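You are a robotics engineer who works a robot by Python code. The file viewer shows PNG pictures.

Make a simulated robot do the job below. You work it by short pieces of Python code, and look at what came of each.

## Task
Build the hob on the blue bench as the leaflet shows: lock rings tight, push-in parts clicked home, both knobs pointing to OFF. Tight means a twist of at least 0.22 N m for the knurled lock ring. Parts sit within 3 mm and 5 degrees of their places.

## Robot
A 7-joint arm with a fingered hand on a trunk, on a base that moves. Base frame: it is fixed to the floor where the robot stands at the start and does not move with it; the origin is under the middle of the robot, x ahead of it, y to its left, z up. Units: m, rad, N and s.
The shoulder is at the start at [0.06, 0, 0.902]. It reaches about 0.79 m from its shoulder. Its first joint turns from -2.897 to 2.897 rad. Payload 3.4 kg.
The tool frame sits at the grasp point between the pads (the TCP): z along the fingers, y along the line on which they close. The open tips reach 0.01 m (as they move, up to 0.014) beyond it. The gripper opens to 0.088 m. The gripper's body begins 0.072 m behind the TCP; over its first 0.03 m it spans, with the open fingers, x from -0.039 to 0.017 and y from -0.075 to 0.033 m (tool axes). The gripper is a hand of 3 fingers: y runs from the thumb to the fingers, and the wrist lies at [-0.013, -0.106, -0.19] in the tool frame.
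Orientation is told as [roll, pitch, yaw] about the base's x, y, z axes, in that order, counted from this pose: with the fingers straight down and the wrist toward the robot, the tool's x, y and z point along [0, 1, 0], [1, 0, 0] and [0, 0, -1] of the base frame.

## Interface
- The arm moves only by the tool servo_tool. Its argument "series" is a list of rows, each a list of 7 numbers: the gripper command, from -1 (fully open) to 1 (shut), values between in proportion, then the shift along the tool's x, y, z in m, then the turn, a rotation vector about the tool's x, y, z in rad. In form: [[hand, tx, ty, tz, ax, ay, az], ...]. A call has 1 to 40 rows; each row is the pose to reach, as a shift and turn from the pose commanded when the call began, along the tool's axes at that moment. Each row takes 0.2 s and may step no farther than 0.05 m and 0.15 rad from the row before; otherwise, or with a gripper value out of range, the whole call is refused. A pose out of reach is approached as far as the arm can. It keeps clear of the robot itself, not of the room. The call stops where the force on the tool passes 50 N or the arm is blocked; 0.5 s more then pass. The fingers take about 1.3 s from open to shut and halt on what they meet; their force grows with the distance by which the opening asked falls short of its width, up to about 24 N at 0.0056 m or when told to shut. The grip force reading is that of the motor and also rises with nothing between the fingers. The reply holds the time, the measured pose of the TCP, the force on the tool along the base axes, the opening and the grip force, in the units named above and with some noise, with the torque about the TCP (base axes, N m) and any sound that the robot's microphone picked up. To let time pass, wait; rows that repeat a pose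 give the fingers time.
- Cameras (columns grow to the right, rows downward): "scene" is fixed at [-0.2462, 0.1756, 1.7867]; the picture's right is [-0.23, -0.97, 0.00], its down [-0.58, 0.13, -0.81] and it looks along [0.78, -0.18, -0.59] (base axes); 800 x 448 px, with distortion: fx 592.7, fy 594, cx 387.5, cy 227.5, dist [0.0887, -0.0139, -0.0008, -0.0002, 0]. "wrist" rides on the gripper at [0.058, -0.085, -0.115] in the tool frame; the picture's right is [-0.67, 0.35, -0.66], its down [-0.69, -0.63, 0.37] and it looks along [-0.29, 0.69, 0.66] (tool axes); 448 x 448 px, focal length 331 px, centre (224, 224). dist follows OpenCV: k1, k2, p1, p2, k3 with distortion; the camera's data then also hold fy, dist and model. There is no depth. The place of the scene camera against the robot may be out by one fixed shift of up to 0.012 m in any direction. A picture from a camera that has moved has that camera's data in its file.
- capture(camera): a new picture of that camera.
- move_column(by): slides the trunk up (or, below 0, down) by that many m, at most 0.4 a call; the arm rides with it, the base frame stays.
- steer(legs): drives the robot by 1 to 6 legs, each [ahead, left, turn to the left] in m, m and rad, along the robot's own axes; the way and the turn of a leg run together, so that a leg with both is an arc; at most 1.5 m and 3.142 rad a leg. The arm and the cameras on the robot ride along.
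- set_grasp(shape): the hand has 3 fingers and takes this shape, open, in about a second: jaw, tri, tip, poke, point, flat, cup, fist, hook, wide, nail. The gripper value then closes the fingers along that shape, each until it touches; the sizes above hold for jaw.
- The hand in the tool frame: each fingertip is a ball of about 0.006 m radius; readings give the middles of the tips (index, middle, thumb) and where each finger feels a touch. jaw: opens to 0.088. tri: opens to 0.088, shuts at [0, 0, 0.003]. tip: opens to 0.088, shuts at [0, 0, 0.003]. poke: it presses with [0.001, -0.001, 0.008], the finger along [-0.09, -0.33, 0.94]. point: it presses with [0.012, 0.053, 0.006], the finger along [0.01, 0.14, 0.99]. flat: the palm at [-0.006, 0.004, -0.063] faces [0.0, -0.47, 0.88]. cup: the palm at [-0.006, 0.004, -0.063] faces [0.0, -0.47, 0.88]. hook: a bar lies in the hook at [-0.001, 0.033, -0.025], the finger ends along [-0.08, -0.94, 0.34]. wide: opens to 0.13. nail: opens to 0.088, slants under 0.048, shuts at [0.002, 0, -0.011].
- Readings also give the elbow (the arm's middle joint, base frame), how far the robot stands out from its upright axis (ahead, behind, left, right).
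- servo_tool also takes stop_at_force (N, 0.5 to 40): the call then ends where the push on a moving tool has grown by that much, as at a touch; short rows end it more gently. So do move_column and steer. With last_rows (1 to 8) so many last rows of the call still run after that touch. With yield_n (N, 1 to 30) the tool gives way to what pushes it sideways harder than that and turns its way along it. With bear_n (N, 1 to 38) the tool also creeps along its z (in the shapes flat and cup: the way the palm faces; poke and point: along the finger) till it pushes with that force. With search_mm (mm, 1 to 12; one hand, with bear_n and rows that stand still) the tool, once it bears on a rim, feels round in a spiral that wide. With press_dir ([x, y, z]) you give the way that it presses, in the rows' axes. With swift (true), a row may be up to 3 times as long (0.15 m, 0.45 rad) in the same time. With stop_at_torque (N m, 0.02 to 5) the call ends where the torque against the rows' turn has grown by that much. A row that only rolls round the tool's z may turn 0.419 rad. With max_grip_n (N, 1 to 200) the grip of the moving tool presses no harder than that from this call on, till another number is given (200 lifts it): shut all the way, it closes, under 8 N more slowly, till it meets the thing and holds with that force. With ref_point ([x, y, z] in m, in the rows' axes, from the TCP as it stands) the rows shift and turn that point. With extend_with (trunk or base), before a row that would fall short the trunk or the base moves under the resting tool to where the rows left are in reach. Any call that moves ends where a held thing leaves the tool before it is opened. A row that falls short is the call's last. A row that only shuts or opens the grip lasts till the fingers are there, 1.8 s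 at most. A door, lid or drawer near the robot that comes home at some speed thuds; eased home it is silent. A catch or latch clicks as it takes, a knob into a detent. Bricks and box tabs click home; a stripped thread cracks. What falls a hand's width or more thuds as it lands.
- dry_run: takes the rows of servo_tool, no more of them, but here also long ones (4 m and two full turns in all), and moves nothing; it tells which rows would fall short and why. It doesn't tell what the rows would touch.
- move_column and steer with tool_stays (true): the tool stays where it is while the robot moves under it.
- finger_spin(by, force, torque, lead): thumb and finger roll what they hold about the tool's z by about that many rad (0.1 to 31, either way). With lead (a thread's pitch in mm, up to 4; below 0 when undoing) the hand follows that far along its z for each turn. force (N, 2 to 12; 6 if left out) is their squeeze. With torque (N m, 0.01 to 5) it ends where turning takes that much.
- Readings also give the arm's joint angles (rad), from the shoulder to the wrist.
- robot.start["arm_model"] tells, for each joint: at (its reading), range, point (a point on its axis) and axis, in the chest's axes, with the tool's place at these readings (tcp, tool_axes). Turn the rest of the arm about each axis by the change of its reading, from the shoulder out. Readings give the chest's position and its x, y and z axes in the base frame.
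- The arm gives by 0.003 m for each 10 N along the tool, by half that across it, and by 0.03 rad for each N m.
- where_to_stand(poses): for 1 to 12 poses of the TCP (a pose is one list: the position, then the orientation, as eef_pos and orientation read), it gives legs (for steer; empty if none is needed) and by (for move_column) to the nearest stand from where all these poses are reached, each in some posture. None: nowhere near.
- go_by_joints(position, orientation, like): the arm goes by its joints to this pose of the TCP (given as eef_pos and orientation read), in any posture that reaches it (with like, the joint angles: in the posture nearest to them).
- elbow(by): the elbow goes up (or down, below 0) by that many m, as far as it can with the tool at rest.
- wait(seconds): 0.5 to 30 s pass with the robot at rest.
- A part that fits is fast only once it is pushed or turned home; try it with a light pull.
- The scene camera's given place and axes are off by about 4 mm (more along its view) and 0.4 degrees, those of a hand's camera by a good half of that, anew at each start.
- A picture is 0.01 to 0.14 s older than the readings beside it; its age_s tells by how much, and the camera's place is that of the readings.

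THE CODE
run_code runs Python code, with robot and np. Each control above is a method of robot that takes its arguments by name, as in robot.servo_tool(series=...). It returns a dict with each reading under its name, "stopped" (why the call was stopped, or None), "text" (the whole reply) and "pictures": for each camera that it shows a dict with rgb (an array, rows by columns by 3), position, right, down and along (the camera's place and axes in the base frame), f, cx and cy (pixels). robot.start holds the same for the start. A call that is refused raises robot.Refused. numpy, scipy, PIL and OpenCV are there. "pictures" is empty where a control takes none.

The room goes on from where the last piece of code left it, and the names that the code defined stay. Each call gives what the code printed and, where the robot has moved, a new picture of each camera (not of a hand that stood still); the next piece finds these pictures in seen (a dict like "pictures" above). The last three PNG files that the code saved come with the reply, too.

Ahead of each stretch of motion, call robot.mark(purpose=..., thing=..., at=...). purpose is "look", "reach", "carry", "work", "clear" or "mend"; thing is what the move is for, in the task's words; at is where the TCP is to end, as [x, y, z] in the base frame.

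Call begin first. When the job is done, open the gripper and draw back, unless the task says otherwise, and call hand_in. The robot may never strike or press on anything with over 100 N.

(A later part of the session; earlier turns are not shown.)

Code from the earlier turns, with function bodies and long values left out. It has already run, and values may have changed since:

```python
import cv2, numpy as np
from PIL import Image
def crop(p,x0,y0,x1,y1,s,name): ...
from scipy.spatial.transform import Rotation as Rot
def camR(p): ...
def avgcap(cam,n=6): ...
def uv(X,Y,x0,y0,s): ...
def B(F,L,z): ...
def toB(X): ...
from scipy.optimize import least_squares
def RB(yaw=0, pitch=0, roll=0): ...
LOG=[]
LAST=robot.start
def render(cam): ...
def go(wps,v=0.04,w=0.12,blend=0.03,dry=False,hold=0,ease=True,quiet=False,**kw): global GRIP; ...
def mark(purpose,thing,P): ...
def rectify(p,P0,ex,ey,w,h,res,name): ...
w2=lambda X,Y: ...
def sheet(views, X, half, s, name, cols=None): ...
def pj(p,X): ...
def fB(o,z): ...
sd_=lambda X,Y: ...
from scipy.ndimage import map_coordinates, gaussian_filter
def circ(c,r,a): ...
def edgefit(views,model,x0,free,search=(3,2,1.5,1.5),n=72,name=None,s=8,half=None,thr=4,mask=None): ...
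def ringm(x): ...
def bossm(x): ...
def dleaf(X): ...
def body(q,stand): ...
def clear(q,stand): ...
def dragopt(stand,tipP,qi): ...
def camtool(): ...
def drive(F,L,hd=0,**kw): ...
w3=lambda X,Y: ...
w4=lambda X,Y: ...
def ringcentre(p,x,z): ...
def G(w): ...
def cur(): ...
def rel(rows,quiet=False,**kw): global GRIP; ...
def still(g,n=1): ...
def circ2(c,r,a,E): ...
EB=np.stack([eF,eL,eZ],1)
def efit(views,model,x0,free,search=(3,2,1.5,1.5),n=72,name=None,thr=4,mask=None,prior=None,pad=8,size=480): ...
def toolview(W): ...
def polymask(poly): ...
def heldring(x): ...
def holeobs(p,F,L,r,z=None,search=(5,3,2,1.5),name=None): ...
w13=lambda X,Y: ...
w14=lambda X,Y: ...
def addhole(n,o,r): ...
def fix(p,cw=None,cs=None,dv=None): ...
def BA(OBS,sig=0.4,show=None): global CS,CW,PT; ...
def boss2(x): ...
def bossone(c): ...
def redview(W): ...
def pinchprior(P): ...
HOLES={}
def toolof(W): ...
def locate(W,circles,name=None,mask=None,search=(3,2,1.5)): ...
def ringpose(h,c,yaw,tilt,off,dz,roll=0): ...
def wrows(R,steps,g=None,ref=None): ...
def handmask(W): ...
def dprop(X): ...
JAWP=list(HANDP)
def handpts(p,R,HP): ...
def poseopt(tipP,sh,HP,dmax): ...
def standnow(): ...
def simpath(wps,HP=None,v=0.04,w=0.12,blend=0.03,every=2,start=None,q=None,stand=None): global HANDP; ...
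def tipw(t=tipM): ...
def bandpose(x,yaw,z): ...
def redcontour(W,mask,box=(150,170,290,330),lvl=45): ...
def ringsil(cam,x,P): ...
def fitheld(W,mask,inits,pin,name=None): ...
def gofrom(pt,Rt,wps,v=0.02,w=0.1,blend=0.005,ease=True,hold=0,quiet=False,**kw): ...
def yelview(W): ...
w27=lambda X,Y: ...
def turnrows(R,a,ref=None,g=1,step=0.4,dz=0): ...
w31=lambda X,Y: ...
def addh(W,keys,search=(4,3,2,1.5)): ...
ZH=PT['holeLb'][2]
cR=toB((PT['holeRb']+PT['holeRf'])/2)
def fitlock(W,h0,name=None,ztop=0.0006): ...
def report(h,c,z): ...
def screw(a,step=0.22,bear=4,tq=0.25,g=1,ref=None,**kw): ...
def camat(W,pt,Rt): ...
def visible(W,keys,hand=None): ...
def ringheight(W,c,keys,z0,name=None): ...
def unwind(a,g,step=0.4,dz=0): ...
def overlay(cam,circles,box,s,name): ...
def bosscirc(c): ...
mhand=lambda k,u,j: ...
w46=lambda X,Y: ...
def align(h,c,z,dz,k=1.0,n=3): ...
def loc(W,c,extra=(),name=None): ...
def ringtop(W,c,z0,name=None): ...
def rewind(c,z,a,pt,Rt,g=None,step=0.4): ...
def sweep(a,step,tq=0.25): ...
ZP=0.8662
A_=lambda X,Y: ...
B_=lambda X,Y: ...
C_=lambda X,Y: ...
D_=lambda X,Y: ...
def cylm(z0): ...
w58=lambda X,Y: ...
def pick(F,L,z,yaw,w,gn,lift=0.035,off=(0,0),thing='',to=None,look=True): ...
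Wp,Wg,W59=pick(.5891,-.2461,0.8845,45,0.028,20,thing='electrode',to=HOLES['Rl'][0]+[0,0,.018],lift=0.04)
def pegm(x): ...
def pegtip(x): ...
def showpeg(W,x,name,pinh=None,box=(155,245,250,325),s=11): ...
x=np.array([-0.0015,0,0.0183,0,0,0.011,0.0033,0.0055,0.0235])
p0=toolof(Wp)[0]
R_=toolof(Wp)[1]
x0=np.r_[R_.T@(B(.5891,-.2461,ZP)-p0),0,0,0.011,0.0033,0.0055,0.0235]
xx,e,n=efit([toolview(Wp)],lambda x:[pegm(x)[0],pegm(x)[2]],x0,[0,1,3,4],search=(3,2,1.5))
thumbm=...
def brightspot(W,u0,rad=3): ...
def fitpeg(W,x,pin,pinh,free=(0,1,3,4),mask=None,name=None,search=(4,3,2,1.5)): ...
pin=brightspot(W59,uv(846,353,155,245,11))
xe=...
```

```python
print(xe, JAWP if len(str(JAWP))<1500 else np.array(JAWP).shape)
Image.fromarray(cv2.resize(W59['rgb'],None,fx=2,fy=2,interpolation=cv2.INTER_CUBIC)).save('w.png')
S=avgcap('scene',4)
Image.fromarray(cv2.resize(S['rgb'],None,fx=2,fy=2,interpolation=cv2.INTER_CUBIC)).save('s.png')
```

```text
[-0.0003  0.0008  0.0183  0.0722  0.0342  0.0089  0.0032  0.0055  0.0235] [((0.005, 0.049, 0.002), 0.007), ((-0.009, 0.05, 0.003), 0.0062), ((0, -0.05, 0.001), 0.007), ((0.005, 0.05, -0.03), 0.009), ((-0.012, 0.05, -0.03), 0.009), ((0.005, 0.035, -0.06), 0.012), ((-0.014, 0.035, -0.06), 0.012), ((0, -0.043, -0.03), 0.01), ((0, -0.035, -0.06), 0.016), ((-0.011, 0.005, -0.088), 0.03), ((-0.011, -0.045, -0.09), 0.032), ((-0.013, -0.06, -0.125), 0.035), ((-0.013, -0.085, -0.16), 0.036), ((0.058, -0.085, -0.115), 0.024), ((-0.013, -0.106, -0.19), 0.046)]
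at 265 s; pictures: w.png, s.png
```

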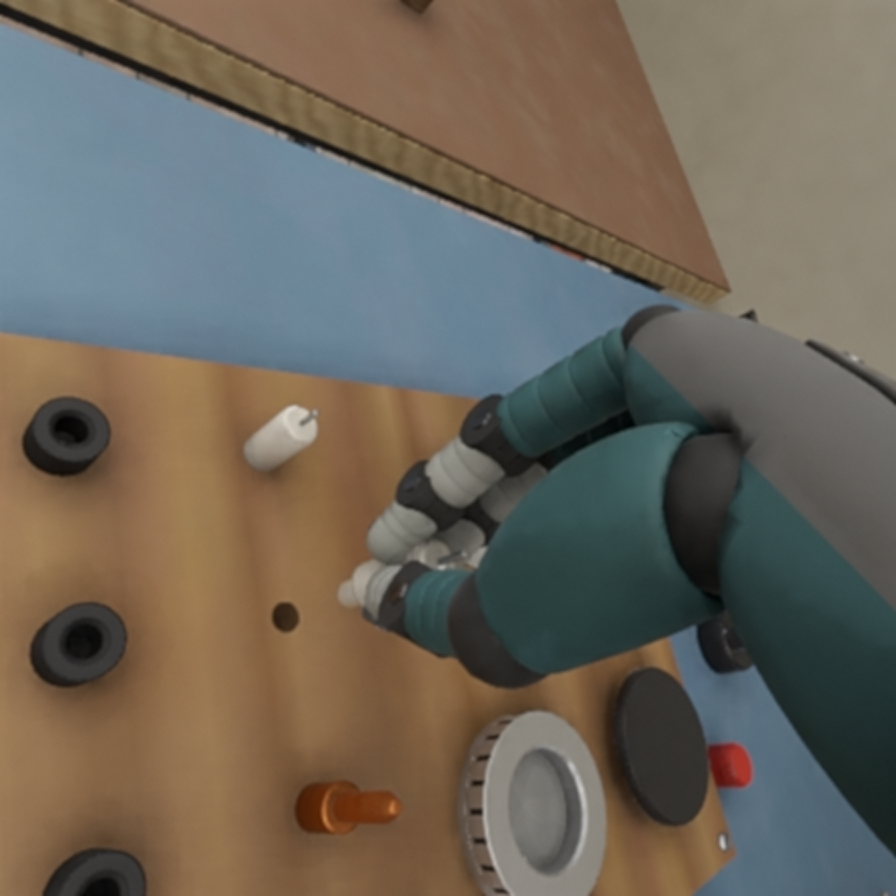

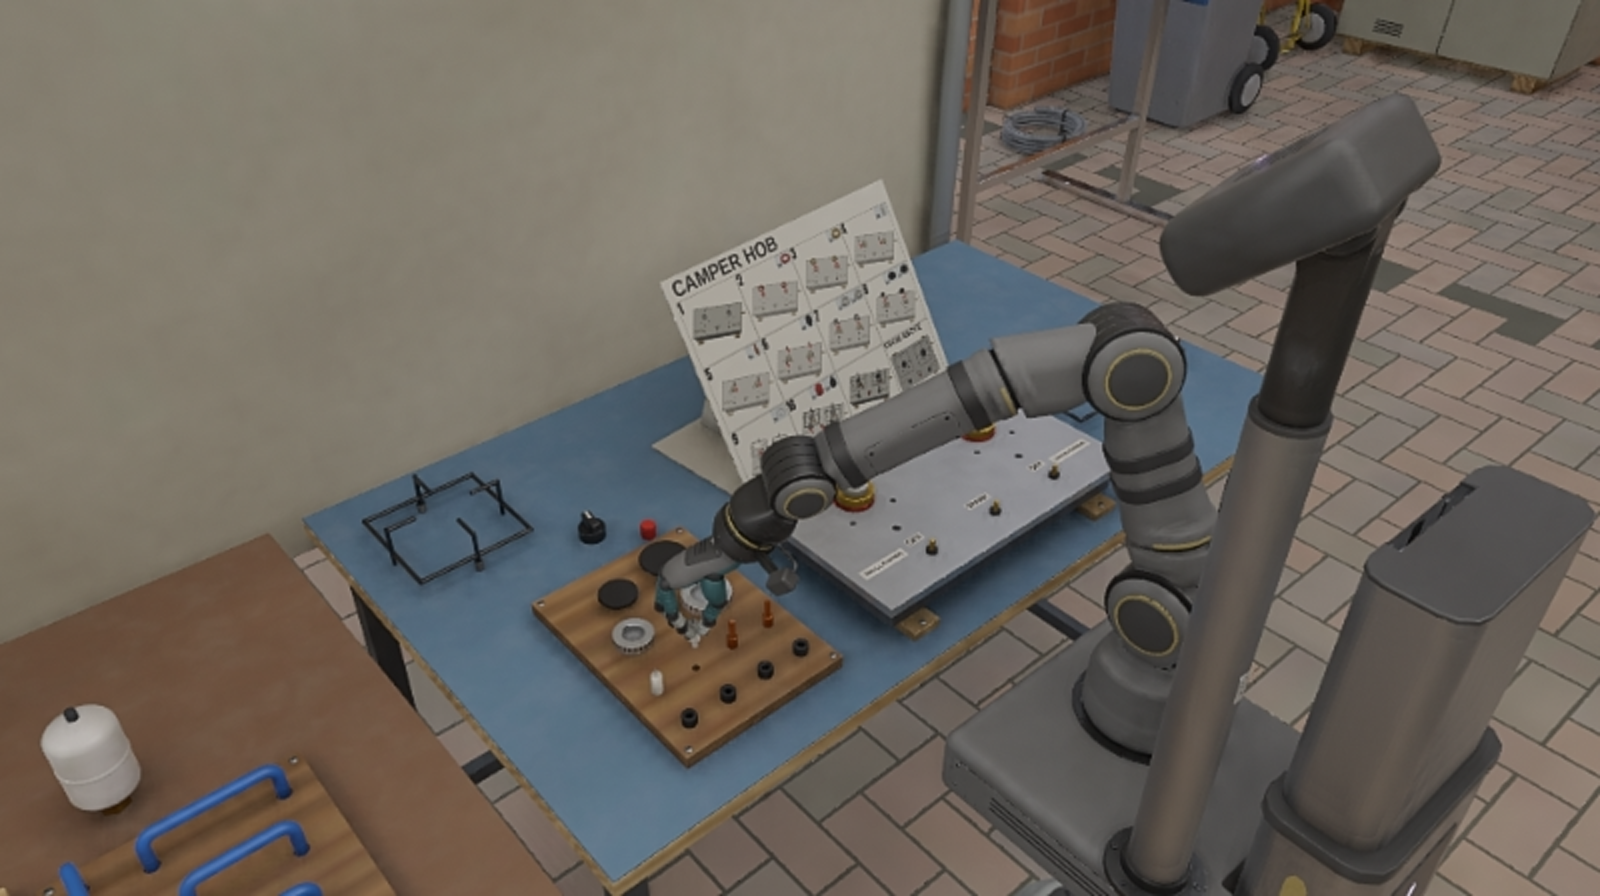

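```python
def hF(k): return toB(HOLES[k][0])
tip=np.array([0.0,0.0003,0.0272])
R=RB(45);h=hF('Rl')
P=B(h[0],h[1],ZH+0.006)-R@tip
r=go([(B(.5895,-.252,.962),R),(B(.60,-.33,.985),R),(B(h[0],h[1]+.04,.985),R),(P+[0,0,.02],R),(P,R)],v=0.04,blend=0.03,hold=1)
W60=avgcap('wrist',4)
print(visible(W60,HOLES))
pt,Rt=loc(W60,cR,name='l.png')
print('tip',(toB(pt+Rt@tip)-h)*1000,'axis',toB(Rt[:,2]))
crop(W60,130,230,290,370,6,'c.png')
```

```text
t 269.7 stop None | FLz [ 0.616  -0.7155  0.9394] rpy [ 0.3 -0.3 44.7] | f [ 0.6  0.1 -0.4] tq [0.02, 0.01, 0.0] | open 0.0017 gf 13.9 | q [ 0.54  0.09 -0.08  1.95  0.74  1.11 -1.74]
   > touch: [[0.0053, 0.003, 0.0049], [-0.0049, 0.0095, 0.005], [0.0035, 0.0016, 0.0003]]
   > joints allow a turn about the tool's z of: [4.189, -2.269]
['Lb', 'Lr', 'Rf', 'Rl']
locate [-0.1082  0.3699 -0.3108] [-4.7941  0.7355 -0.732 ] 0.194 110 tool [ 0.6161 -0.7154  0.9405]
tip [-0.3492  0.6771  3.1054] axis [ 0.0028  0.0104 -0.9999]
at 270 s; pictures: scene, wrist, l.png, c.png
```

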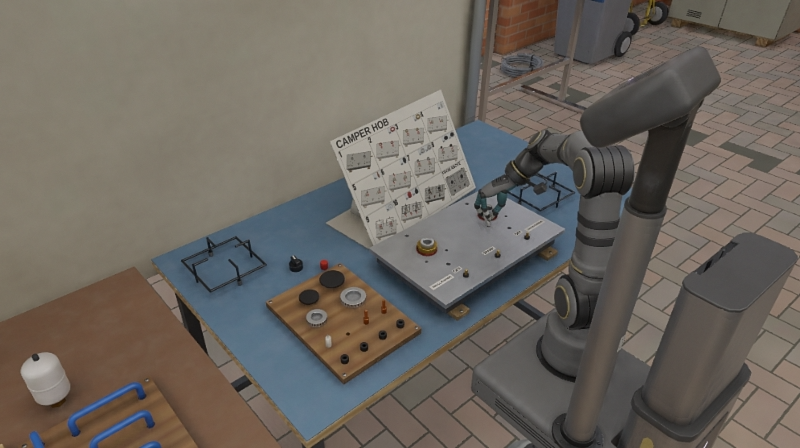

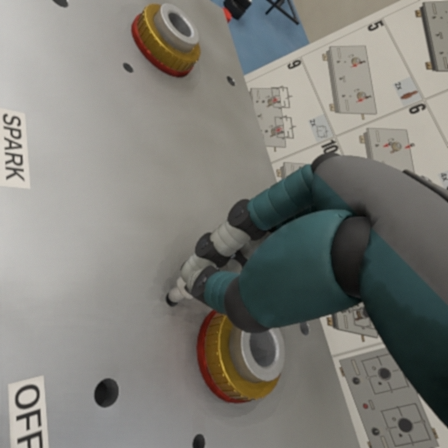

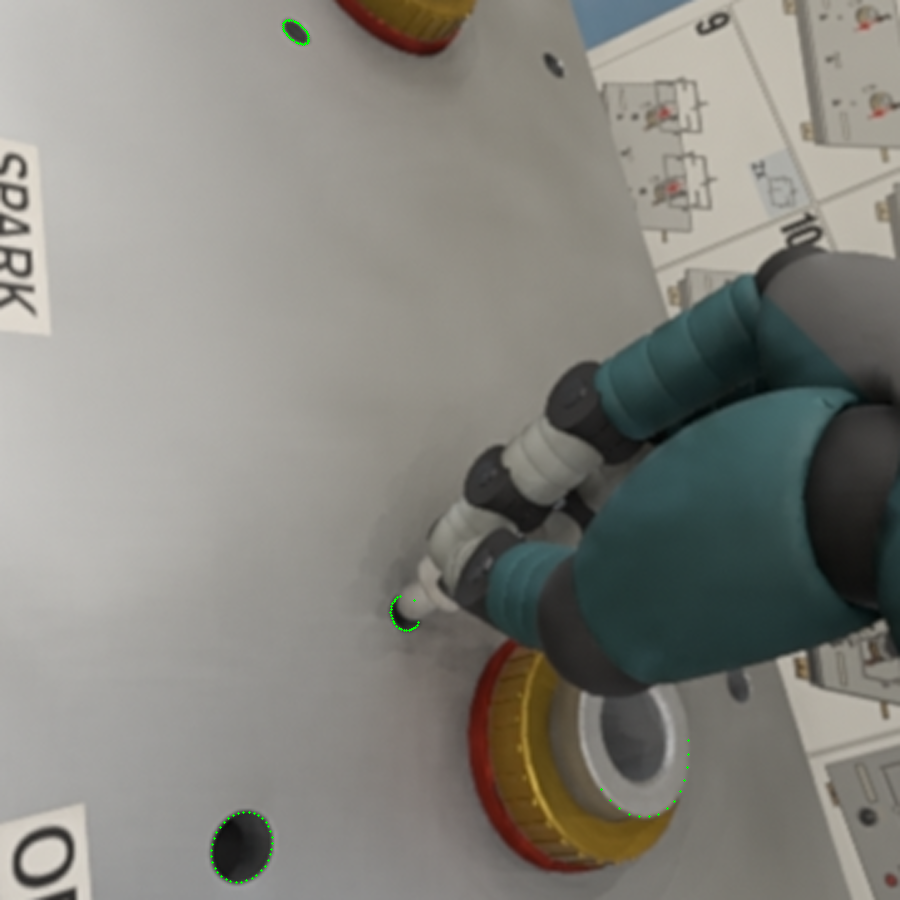

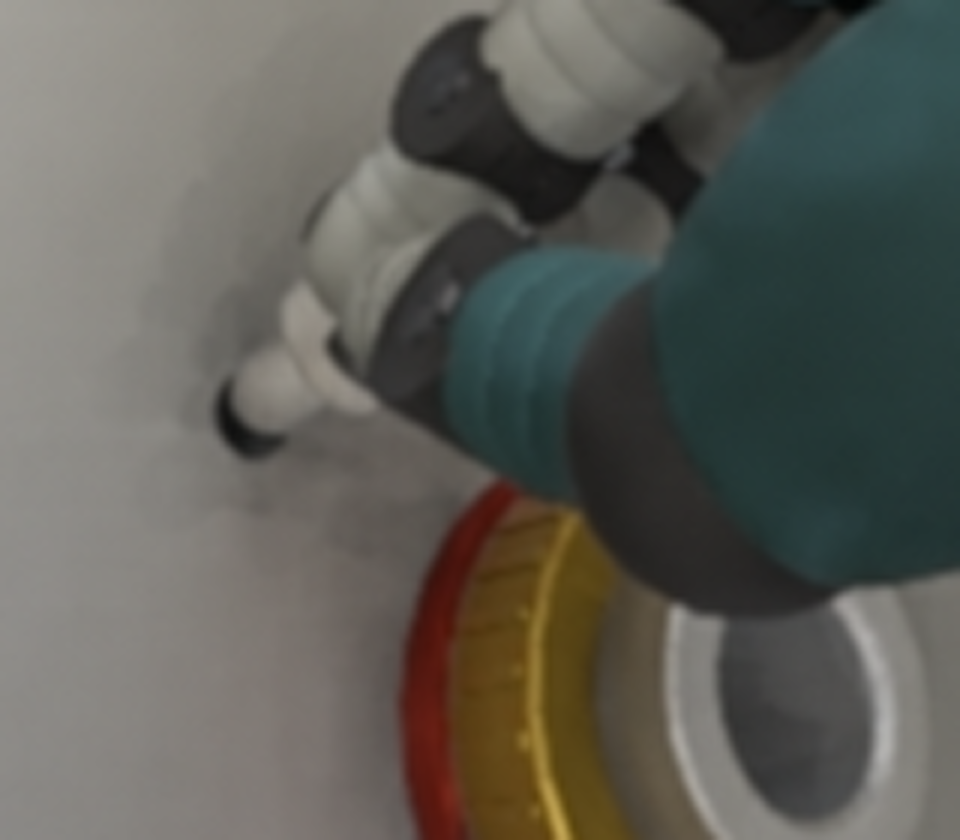

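```python
for l in LOG[-3:]:
    print({k:l[k] for k in l if k in('fingertips','touch','opening','gripper opening','grip force')}, l['text'][:600])
a=[cv2.resize(W['rgb'][235:335,150:260],None,fx=7,fy=7,interpolation=cv2.INTER_CUBIC) for W in (W59,W60)]
Image.fromarray(np.hstack(a)).save('c.png')
showpeg(W60,xe,'d.png',0.032)
```

```text
{'opening': 0.006, 'fingertips': [[0.0064, 0.0051, 0.0034], [-0.0068, 0.009, 0.0031], [0.0001, -0.0086, 0.0024]], 'touch': [[0.0032, 0.0032, 0.0031], [-0.0052, 0.0064, 0.0029], [-0.0009, -0.0054, 0.0016]]} clock: 264.0
eef_pos: [0.6343, 0.0551, 0.8851]
orientation: [-0.003, 0.003, 1.271]
force: [-0.3, -0.1, -0.5]
mean force: [-0.06, 0.05, 0.17]
wrist_torque: [-0.01, -0.01, 0.01]
opening: 0.006
finger_force: 14.4
shape: tri
fingertips: [[0.0064, 0.0051, 0.0034], [-0.0068, 0.009, 0.0031], [0.0001, -0.0086, 0.0024]]
touch: [[0.0032, 0.0032, 0.0031], [-0.0052, 0.0064, 0.0029], [-0.0009, -0.0054, 0.0016]]
joint angles: [-0.192, 0.309, 0.688, 1.939, -0.579, 0.361, 0.482]
elbow: [0.5801, -0.324, 1.2259]
joints allow a turn about the tool's z of: [2.443, -2.269]
trunk travel left (down, up): [-0.455, 0.
{'opening': 0.0052, 'fingertips': [[0.0066, 0.0028, 0.0023], [-0.0068, 0.009, 0.0031], [-0.0005, -0.008, 0.0016]], 'touch': [[0.003, 0.0032, 0.0022], [-0.0052, 0.0059, 0.0027], [-0.001, -0.0036, 0.0018]]} clock: 265.4
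eef_pos: [0.6367, 0.054, 0.9256]
orientation: [-0.003, 0.003, 1.271]
force: [0.0, -0.2, -0.7]
wrist_torque: [-0.01, -0.05, -0.01]
opening: 0.0052
finger_force: 14.1
shape: tri
fingertips: [[0.0066, 0.0028, 0.0023], [-0.0068, 0.009, 0.0031], [-0.0005, -0.008, 0.0016]]
touch: [[0.003, 0.0032, 0.0022], [-0.0052, 0.0059, 0.0027], [-0.001, -0.0036, 0.0018]]
joint angles: [-0.089, 0.246, 0.796, 1.883, -0.426, 0.468, 0.339]
elbow: [0.573, -0.3397, 1.2306]
joints allow a turn about the tool's z of: [2.269, -2.269]
trunk travel left (down, up): [-0.455, 0.135]
robot x, y, heading: [0.4579,
{'opening': 0.0017, 'fingertips': [[0.0064, 0.0017, 0.0022], [-0.0068, 0.0118, 0.0053], [0.0029, -0.0003, -0.0003]], 'touch': [[0.0053, 0.003, 0.0049], [-0.0049, 0.0095, 0.005], [0.0035, 0.0016, 0.0003]]} clock: 269.7
eef_pos: [0.8771, -0.3494, 0.9394]
orientation: [0.005, -0.005, 1.261]
force: [0.5, 0.4, -0.4]
wrist_torque: [0.02, 0.01, 0.0]
opening: 0.0017
finger_force: 13.9
shape: tri
fingertips: [[0.0064, 0.0017, 0.0022], [-0.0068, 0.0118, 0.0053], [0.0029, -0.0003, -0.0003]]
touch: [[0.0053, 0.003, 0.0049], [-0.0049, 0.0095, 0.005], [0.0035, 0.0016, 0.0003]]
joint angles: [0.543, 0.089, -0.079, 1.951, 0.737, 1.114, -1.745]
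elbow: [0.5675, -0.4084, 1.2388]
joints allow a turn about the tool's z of: [4.189, -2.269]
trunk travel left (down, up): [-0.455, 0.135]
robot x, y, heading: [0.4579, -
at 270 s; pictures: c.png, d.png
```

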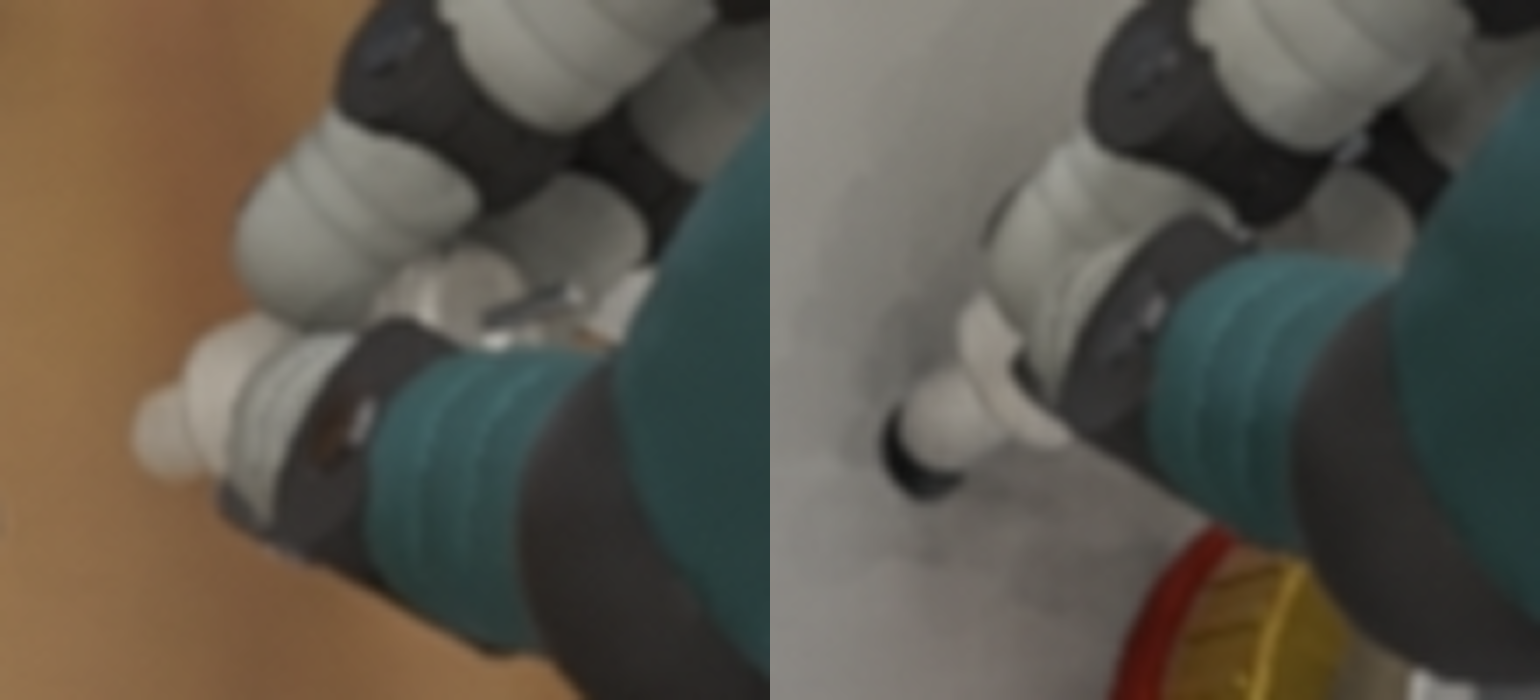

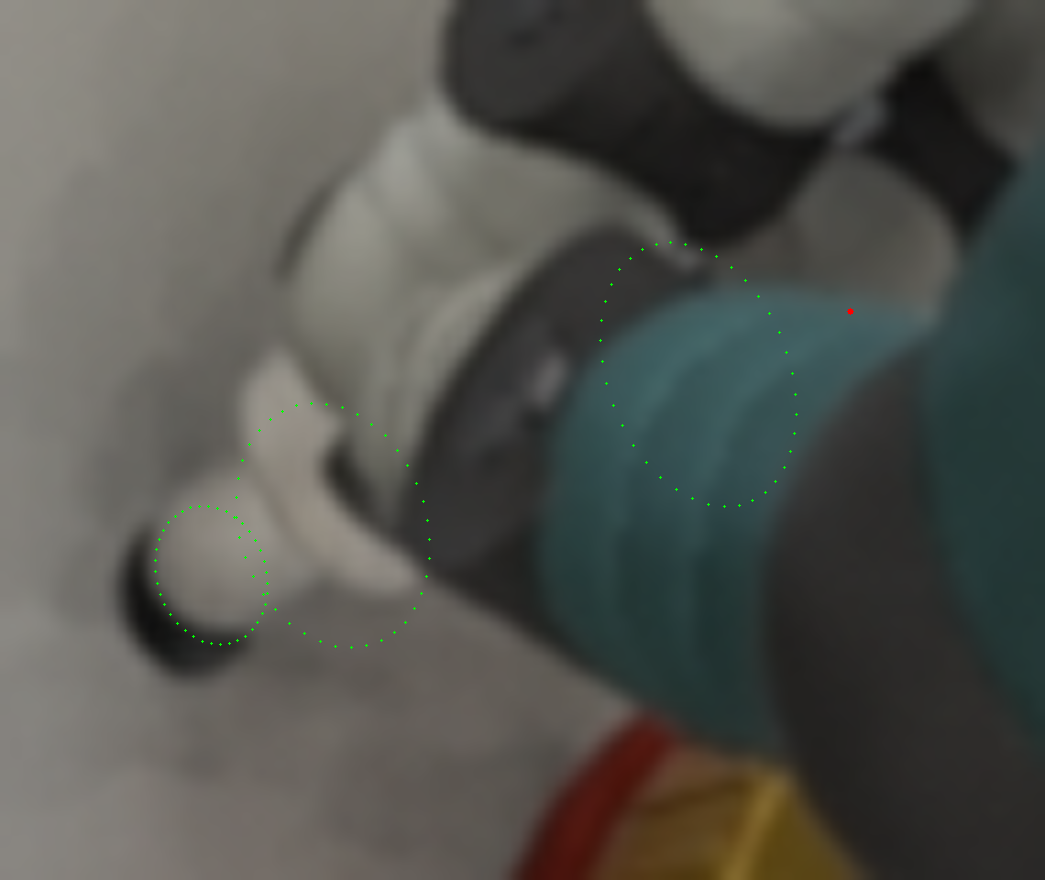

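```python
W61=avgcap('wrist',24);S=avgcap('scene',24)
def sharp(im,s,amt=1.2,sig=1.2,gain=None):
    a=im.astype(float);a=a+amt*(a-gaussian_filter(a,(sig,sig,0)))
    a=cv2.resize(a,None,fx=s,fy=s,interpolation=cv2.INTER_LANCZOS4)
    if gain: a=(a-gain[0])*255/(gain[1]-gain[0])
    return np.clip(a,0,255).astype(np.uint8)
Image.fromarray(sharp(W61['rgb'][245:325,150:240],12,gain=(0,200))).save('c.png')
u=pj(fix(S),HOLES['Rl'][0])[0];print(u)
x0,y0=int(u[0])-25,int(u[1])-35
im=sharp(S['rgb'][y0:y0+50,x0:x0+50],20,gain=(0,200))
cv2.circle(im,(int((u[0]-x0+.5)*20),int((u[1]-y0+.5)*20)),3,(0,255,0),-1)
Image.fromarray(im).save('s.png')
print(robot.capture(camera='wrist').keys())
```

```text
[488.3027 225.6651]
dict_keys(['stopped', 'text', 'taken', 'pictures'])
at 270 s; pictures: c.png, s.png
```

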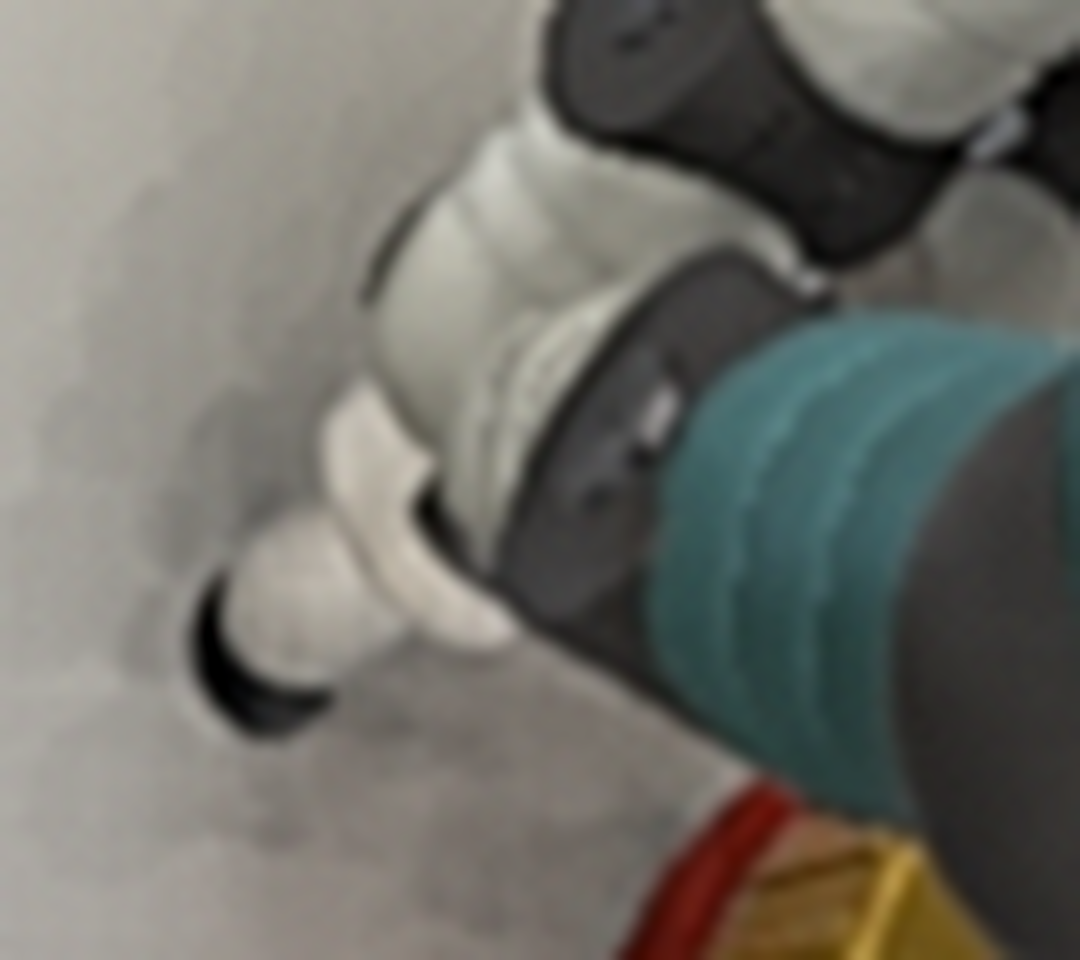

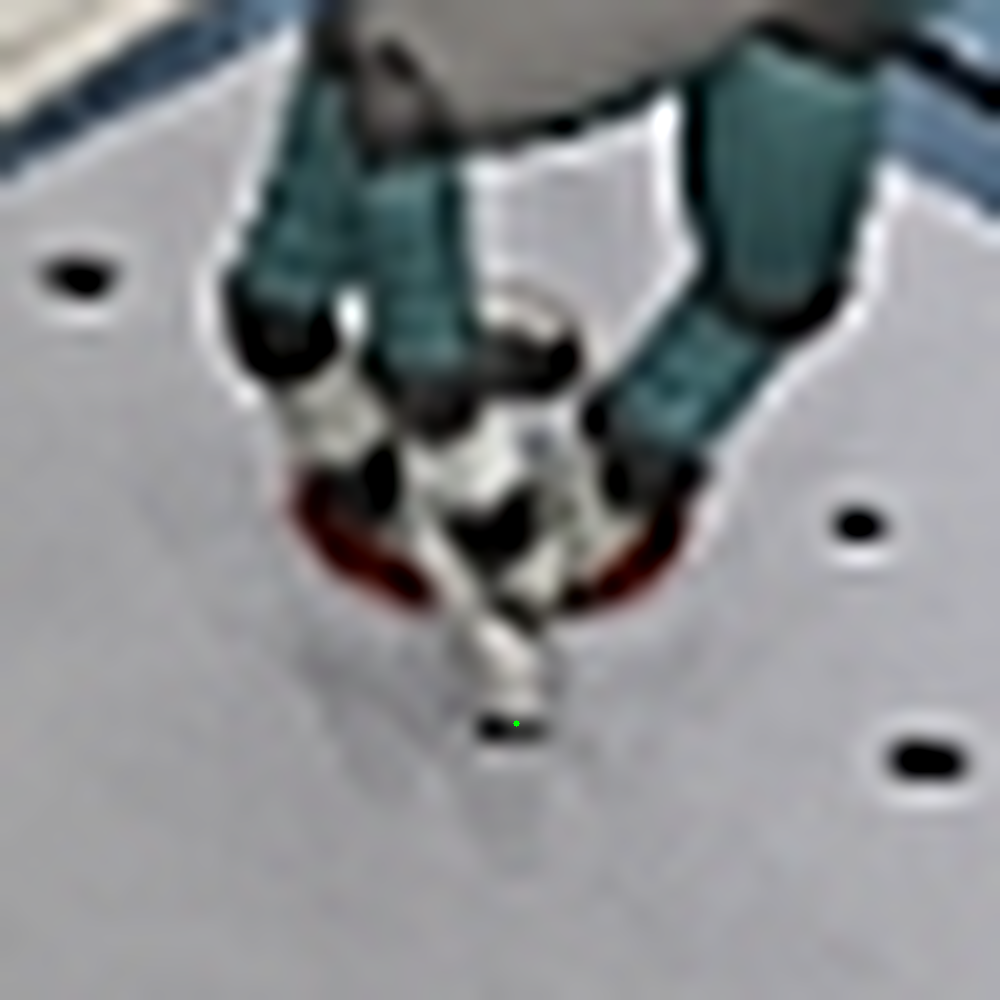

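```python
camT=fix(toolview(W61))
def U12(P): return np.array([uv(x,y,150,245,12) for x,y in P])
arc=U12([(323,460),(335,505),(350,535),(365,560),(385,592),(405,615),(445,642),(485,650)])
sil_s=U12([(245,547),(280,522),(318,503),(345,672),(375,652),(405,632)])
sil_b=U12([(327,430),(358,388),(500,645),(518,633)])
end=U12([(225,590),(225,625),(250,665),(290,685),(320,683)])
def rays(cam,U):
    d=np.c_[(U[:,0]-cam['cx'])/cam['f'],(U[:,1]-cam['cy'])/cam['f'],np.ones(len(U))]@camR(cam);return d/np.linalg.norm(d,axis=1)[:,None]
o=np.array(camT['position'])
def res(x,rb=.0055,rs=.0032,zb=None):
    E=Rot.from_rotvec([x[3],x[4],0]).as_matrix();a=E[:,2];b=x[:3]
    def dl(U):
        d=rays(camT,U);n=np.cross(d,a);n/=np.linalg.norm(n,axis=1)[:,None];return np.abs(n@(b-o))
    C=pj(camT,circ2(b,rb,np.linspace(0,6.283,720),E))
    ra=np.array([np.linalg.norm(C-u,axis=1).min() for u in arc])/2000
    c=b+a*x[5];d=rays(camT,end);re=np.linalg.norm(np.cross(d,c-o),axis=1)-rs
    out=np.r_[ra,dl(sil_s)-rs,dl(sil_b)-rb,re]*2000
    if zb is not None: out=np.r_[out,(b[2]-zb)*1e4]
    return out
for zb in (None,.012,.015,.018,.021):
    s=least_squares(res,[0,.003,.018,.3,0,.0066],kwargs=dict(zb=zb),x_scale=[.001]*3+[.1,.1,.001],diff_step=1e-2)
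    x=s.x;E=Rot.from_rotvec([x[3],x[4],0]).as_matrix();a=E[:,2]
    tips=np.array(LAST['fingertips']);dd=[np.linalg.norm(np.cross(t-x[:3],a))*1000 for t in tips];ss=[-(t-x[:3])@a*1000 for t in tips]
    print(zb,x[:3]*1000,np.degrees(x[3:5]).round(1),'axis',a,'stem',x[5]*1000,'cost',round(s.cost,2),'tipdist',np.round(dd,1),'along',np.round(ss,1))
    if zb==.018: xe2=x.copy()
    if zb==.012: xe3=x.copy()
Sf=fix(S);u=pj(Sf,HOLES['Rl'][0])[0]
tiles=[]
for x in (xe2,xe3):
    im=sharp(S['rgb'][y0+15:y0+45,x0+10:x0+40],25,amt=.8,gain=(0,200));f=lambda u:(int((u[0]-x0-10+.5)*25),int((u[1]-y0-15+.5)*25))
    E=Rt@Rot.from_rotvec([x[3],x[4],0]).as_matrix();b=pt+Rt@x[:3]
    for c,r_ in ((b,.0055),(b-E[:,2]*.0235,.0055),(b+E[:,2]*x[5],.0032)):
        for q in pj(Sf,circ2(c,r_,np.linspace(0,6.28,30),E)): cv2.circle(im,f(q),1,(0,255,0),-1)
    for t in tips: cv2.circle(im,f(pj(Sf,pt+Rt@t)[0]),int(6*.39*25),(255,0,0),1)
    tiles.append(im)
Image.fromarray(np.hstack(tiles)).save('s.png')
```

```text
None [ 2.5927 -0.5118 14.3479] [27.7  4.6] axis [ 0.0767 -0.4648  0.8821] stem 5.903953300252402 cost 0.68 tipdist [ 6.  10.7  6.8] along [11.5 14.4 13. ]
0.012 [ 3.4494 -1.7256 11.9983] [25.   3.2] axis [ 0.0543 -0.422   0.905 ] stem 6.229583129015661 cost 0.69 tipdist [ 3.7 13.5  3.9] along [10.2 12.3 11.8]
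0.015 [ 2.3974 -0.257  14.9951] [29.2  5.3] axis [ 0.0879 -0.4879  0.8685] stem 5.693575153192817 cost 0.71 tipdist [6.8 9.8 7.7] along [11.7 15.1 13.2]
0.018 [ 1.2385  1.4266 17.993 ] [31.2  6.3] axis [ 0.1044 -0.5162  0.8501] stem 5.5628073726537215 cost 1.11 tipdist [10.3  6.7 11.4] along [13.  17.  14.5]
0.021 [ 0.037   3.2069 20.9914] [32.   6.8] axis [ 0.1122 -0.5291  0.8411] stem 5.586373813683847 cost 1.96 tipdist [13.8  4.9 15. ] along [14.3 18.5 15.7]
at 270 s; pictures: s.png
```

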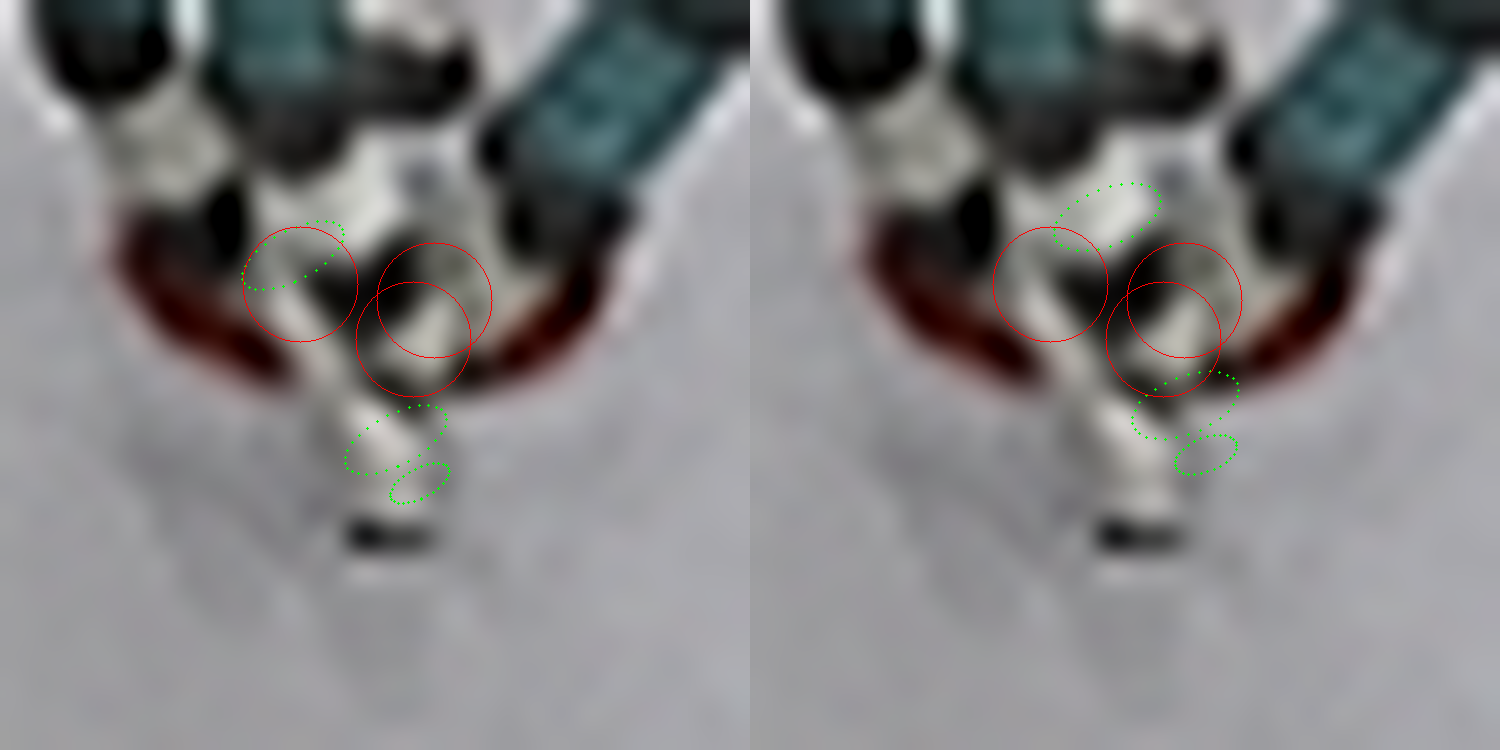

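```python
def res2(x):
    E=Rot.from_rotvec([x[3],x[4],0]).as_matrix();a=E[:,2]
    dd=np.array([np.linalg.norm(np.cross(t-x[:3],a))*1000 for t in tips])
    return np.r_[res(x),(dd-9.7)*0.5,(x[2]-.019)*1000*0.3]
s=least_squares(res2,xe2,x_scale=[.001]*3+[.1,.1,.001],diff_step=1e-2);x=s.x;E=Rot.from_rotvec([x[3],x[4],0]).as_matrix();a=E[:,2]
print(x[:3]*1000,np.degrees(x[3:5]),a,x[5],s.cost,[np.linalg.norm(np.cross(t-x[:3],a))*1000 for t in tips])
xe2=x.copy();ce=x[:3]+a*x[5];ae=a.copy()
print('ball centre vs hole',(toB(pt+Rt@ce)-hF('Rl'))*1000)
aw=Rt@ae;rv=np.cross(aw,[0,0,-1.]);rv*=np.arcsin(np.linalg.norm(rv))/np.linalg.norm(rv);print(toB(rv),np.degrees(np.linalg.norm(rv)))
Rn=Rot.from_rotvec(rv).as_matrix()@Rt
pn=HOLES['Rl'][0]+[0,0,-.0066]-Rn@ce
for c,r_ in JAWP[7:]:
    print(c,(toB(pn+Rn@np.array(c))-[0,0,ZH+r_]).round(3))
e=toB(pt+Rt@ce)-hF('Rl')
steps=[(-e[0]*t,-e[1]*t,(0.0075-e[2])*t+0.002*np.sin(np.pi*t),toB(rv)*t) for t in (0.06,0.2,0.38,0.58,0.78,0.93,1,1)]
rows=wrows(Rt,steps,ref=Rt@ce)
print(robot.dry_run(series=[[float(v) for v in r] for r in rows])['text'])
```

```text
[ 1.5618  1.0619 16.898 ] [27.9302  4.5364] [ 0.076  -0.4679  0.8805] 0.006011828178126894 1.585382237419569 [np.float64(8.610607363931315), np.float64(8.235393828517584), np.float64(9.588519279839561)]
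ball centre vs hole [-3.241   0.6103  8.1054]
[ 0.2776 -0.3984  0.    ] 27.819275215914285
(0, -0.043, -0.03) [ 0.573 -0.758  0.01 ]
(0, -0.035, -0.06) [ 0.566 -0.761  0.034]
(-0.011, 0.005, -0.088) [ 0.587 -0.751  0.065]
(-0.011, -0.045, -0.09) [ 0.556 -0.784  0.041]
(-0.013, -0.06, -0.125) [ 0.535 -0.804  0.062]
(-0.013, -0.085, -0.16) [ 0.506 -0.83   0.08 ]
(0.058, -0.085, -0.115) [ 0.474 -0.766  0.047]
(-0.013, -0.106, -0.19) [ 0.482 -0.852  0.087]
every row is in reach
fingertips at the last pose, as now bent (base frame): [[0.868, -0.353, 0.936], [0.885, -0.347, 0.94], [0.871, -0.357, 0.937]]
at 270 s; pictures: scene, wrist
```

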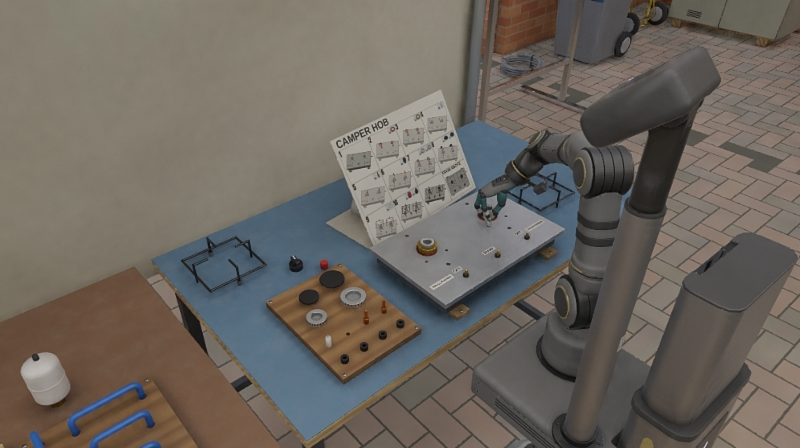

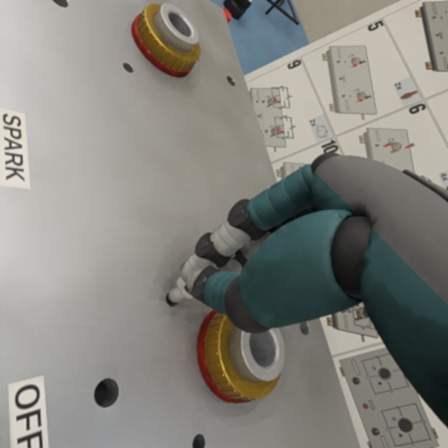

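```python
mark('mend','electrode',HOLES['Rl'][0]+[0,0,.0075]-Rn@ce)
r=rel(rows,max_grip_n=8);print(r['fingertips'])
W62=avgcap('wrist',16);S=avgcap('scene',24)
print(visible(W62,HOLES))
pt,Rt=loc(W62,cR,name='l.png')
print('ball centre vs hole',(toB(pt+Rt@ce)-hF('Rl'))*1000,'axis',toB(Rt@ae))
Image.fromarray(sharp(W62['rgb'][245:325,150:240],12,gain=(0,200))).save('c.png')
def scenecrop(S,X,h=15,s=25,circles=(),name=None):
    Sf=fix(S);u=pj(Sf,X)[0];x0,y0=int(u[0])-h,int(u[1])-h
    im=sharp(S['rgb'][y0:y0+2*h,x0:x0+2*h],s,amt=.8,gain=(0,200));f=lambda u:(int((u[0]-x0+.5)*s),int((u[1]-y0+.5)*s));im2=im.copy()
    for c,r_,E in circles:
        for q in pj(Sf,circ2(c,r_,np.linspace(0,6.28,30),E)): cv2.circle(im2,f(q),1,(0,255,0),-1)
    Image.fromarray(np.hstack([im,im2])).save(name)
def pegc(x):
    E=Rt@Rot.from_rotvec([x[3],x[4],0]).as_matrix();b=pt+Rt@x[:3]
    return [(b,.0055,E),(b-E[:,2]*.0235,.0055,E),(b+E[:,2]*x[5],.0032,E)]
scenecrop(S,HOLES['Rl'][0]+[0,0,.018],circles=pegc(xe2)+[(HOLES['Rl'][0],.00355,EB)],name='s.png')
```

```text
t 271.5 stop None | FLz [ 0.6095 -0.7205  0.9379] rpy [ -5.1 -27.6  45.9] | f [-0.3 -0.2  0. ] tq [-0.04, 0.01, 0.0] | open 0.0037 gf 5.8 | q [ 0.71  0.16 -0.16  2.12  1.23  1.32 -2.33]
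   > touch: [[0.0054, 0.0028, 0.0039], [-0.0049, 0.0096, 0.0048], [0.0025, -0.0005, 0.0022]]
   > joints allow a turn about the tool's z of: [1.396, -2.618]
[[0.0068, -0.0005, 0.0008], [-0.0068, 0.0118, 0.0053], [0.0008, -0.0033, 0.0019]]
['Lb', 'Lf', 'Ll', 'Lr', 'Rl']
locate [ 0.3865 -0.8411  0.6564] [-1.0968  3.1278  0.1973] 0.201 116 tool [ 0.6099 -0.7212  0.9388]
ball centre vs hole [-0.7136  0.8006  8.0377] axis [ 0.0002 -0.0022 -1.    ]
at 272 s; pictures: scene, wrist, l.png, c.png, s.png
```

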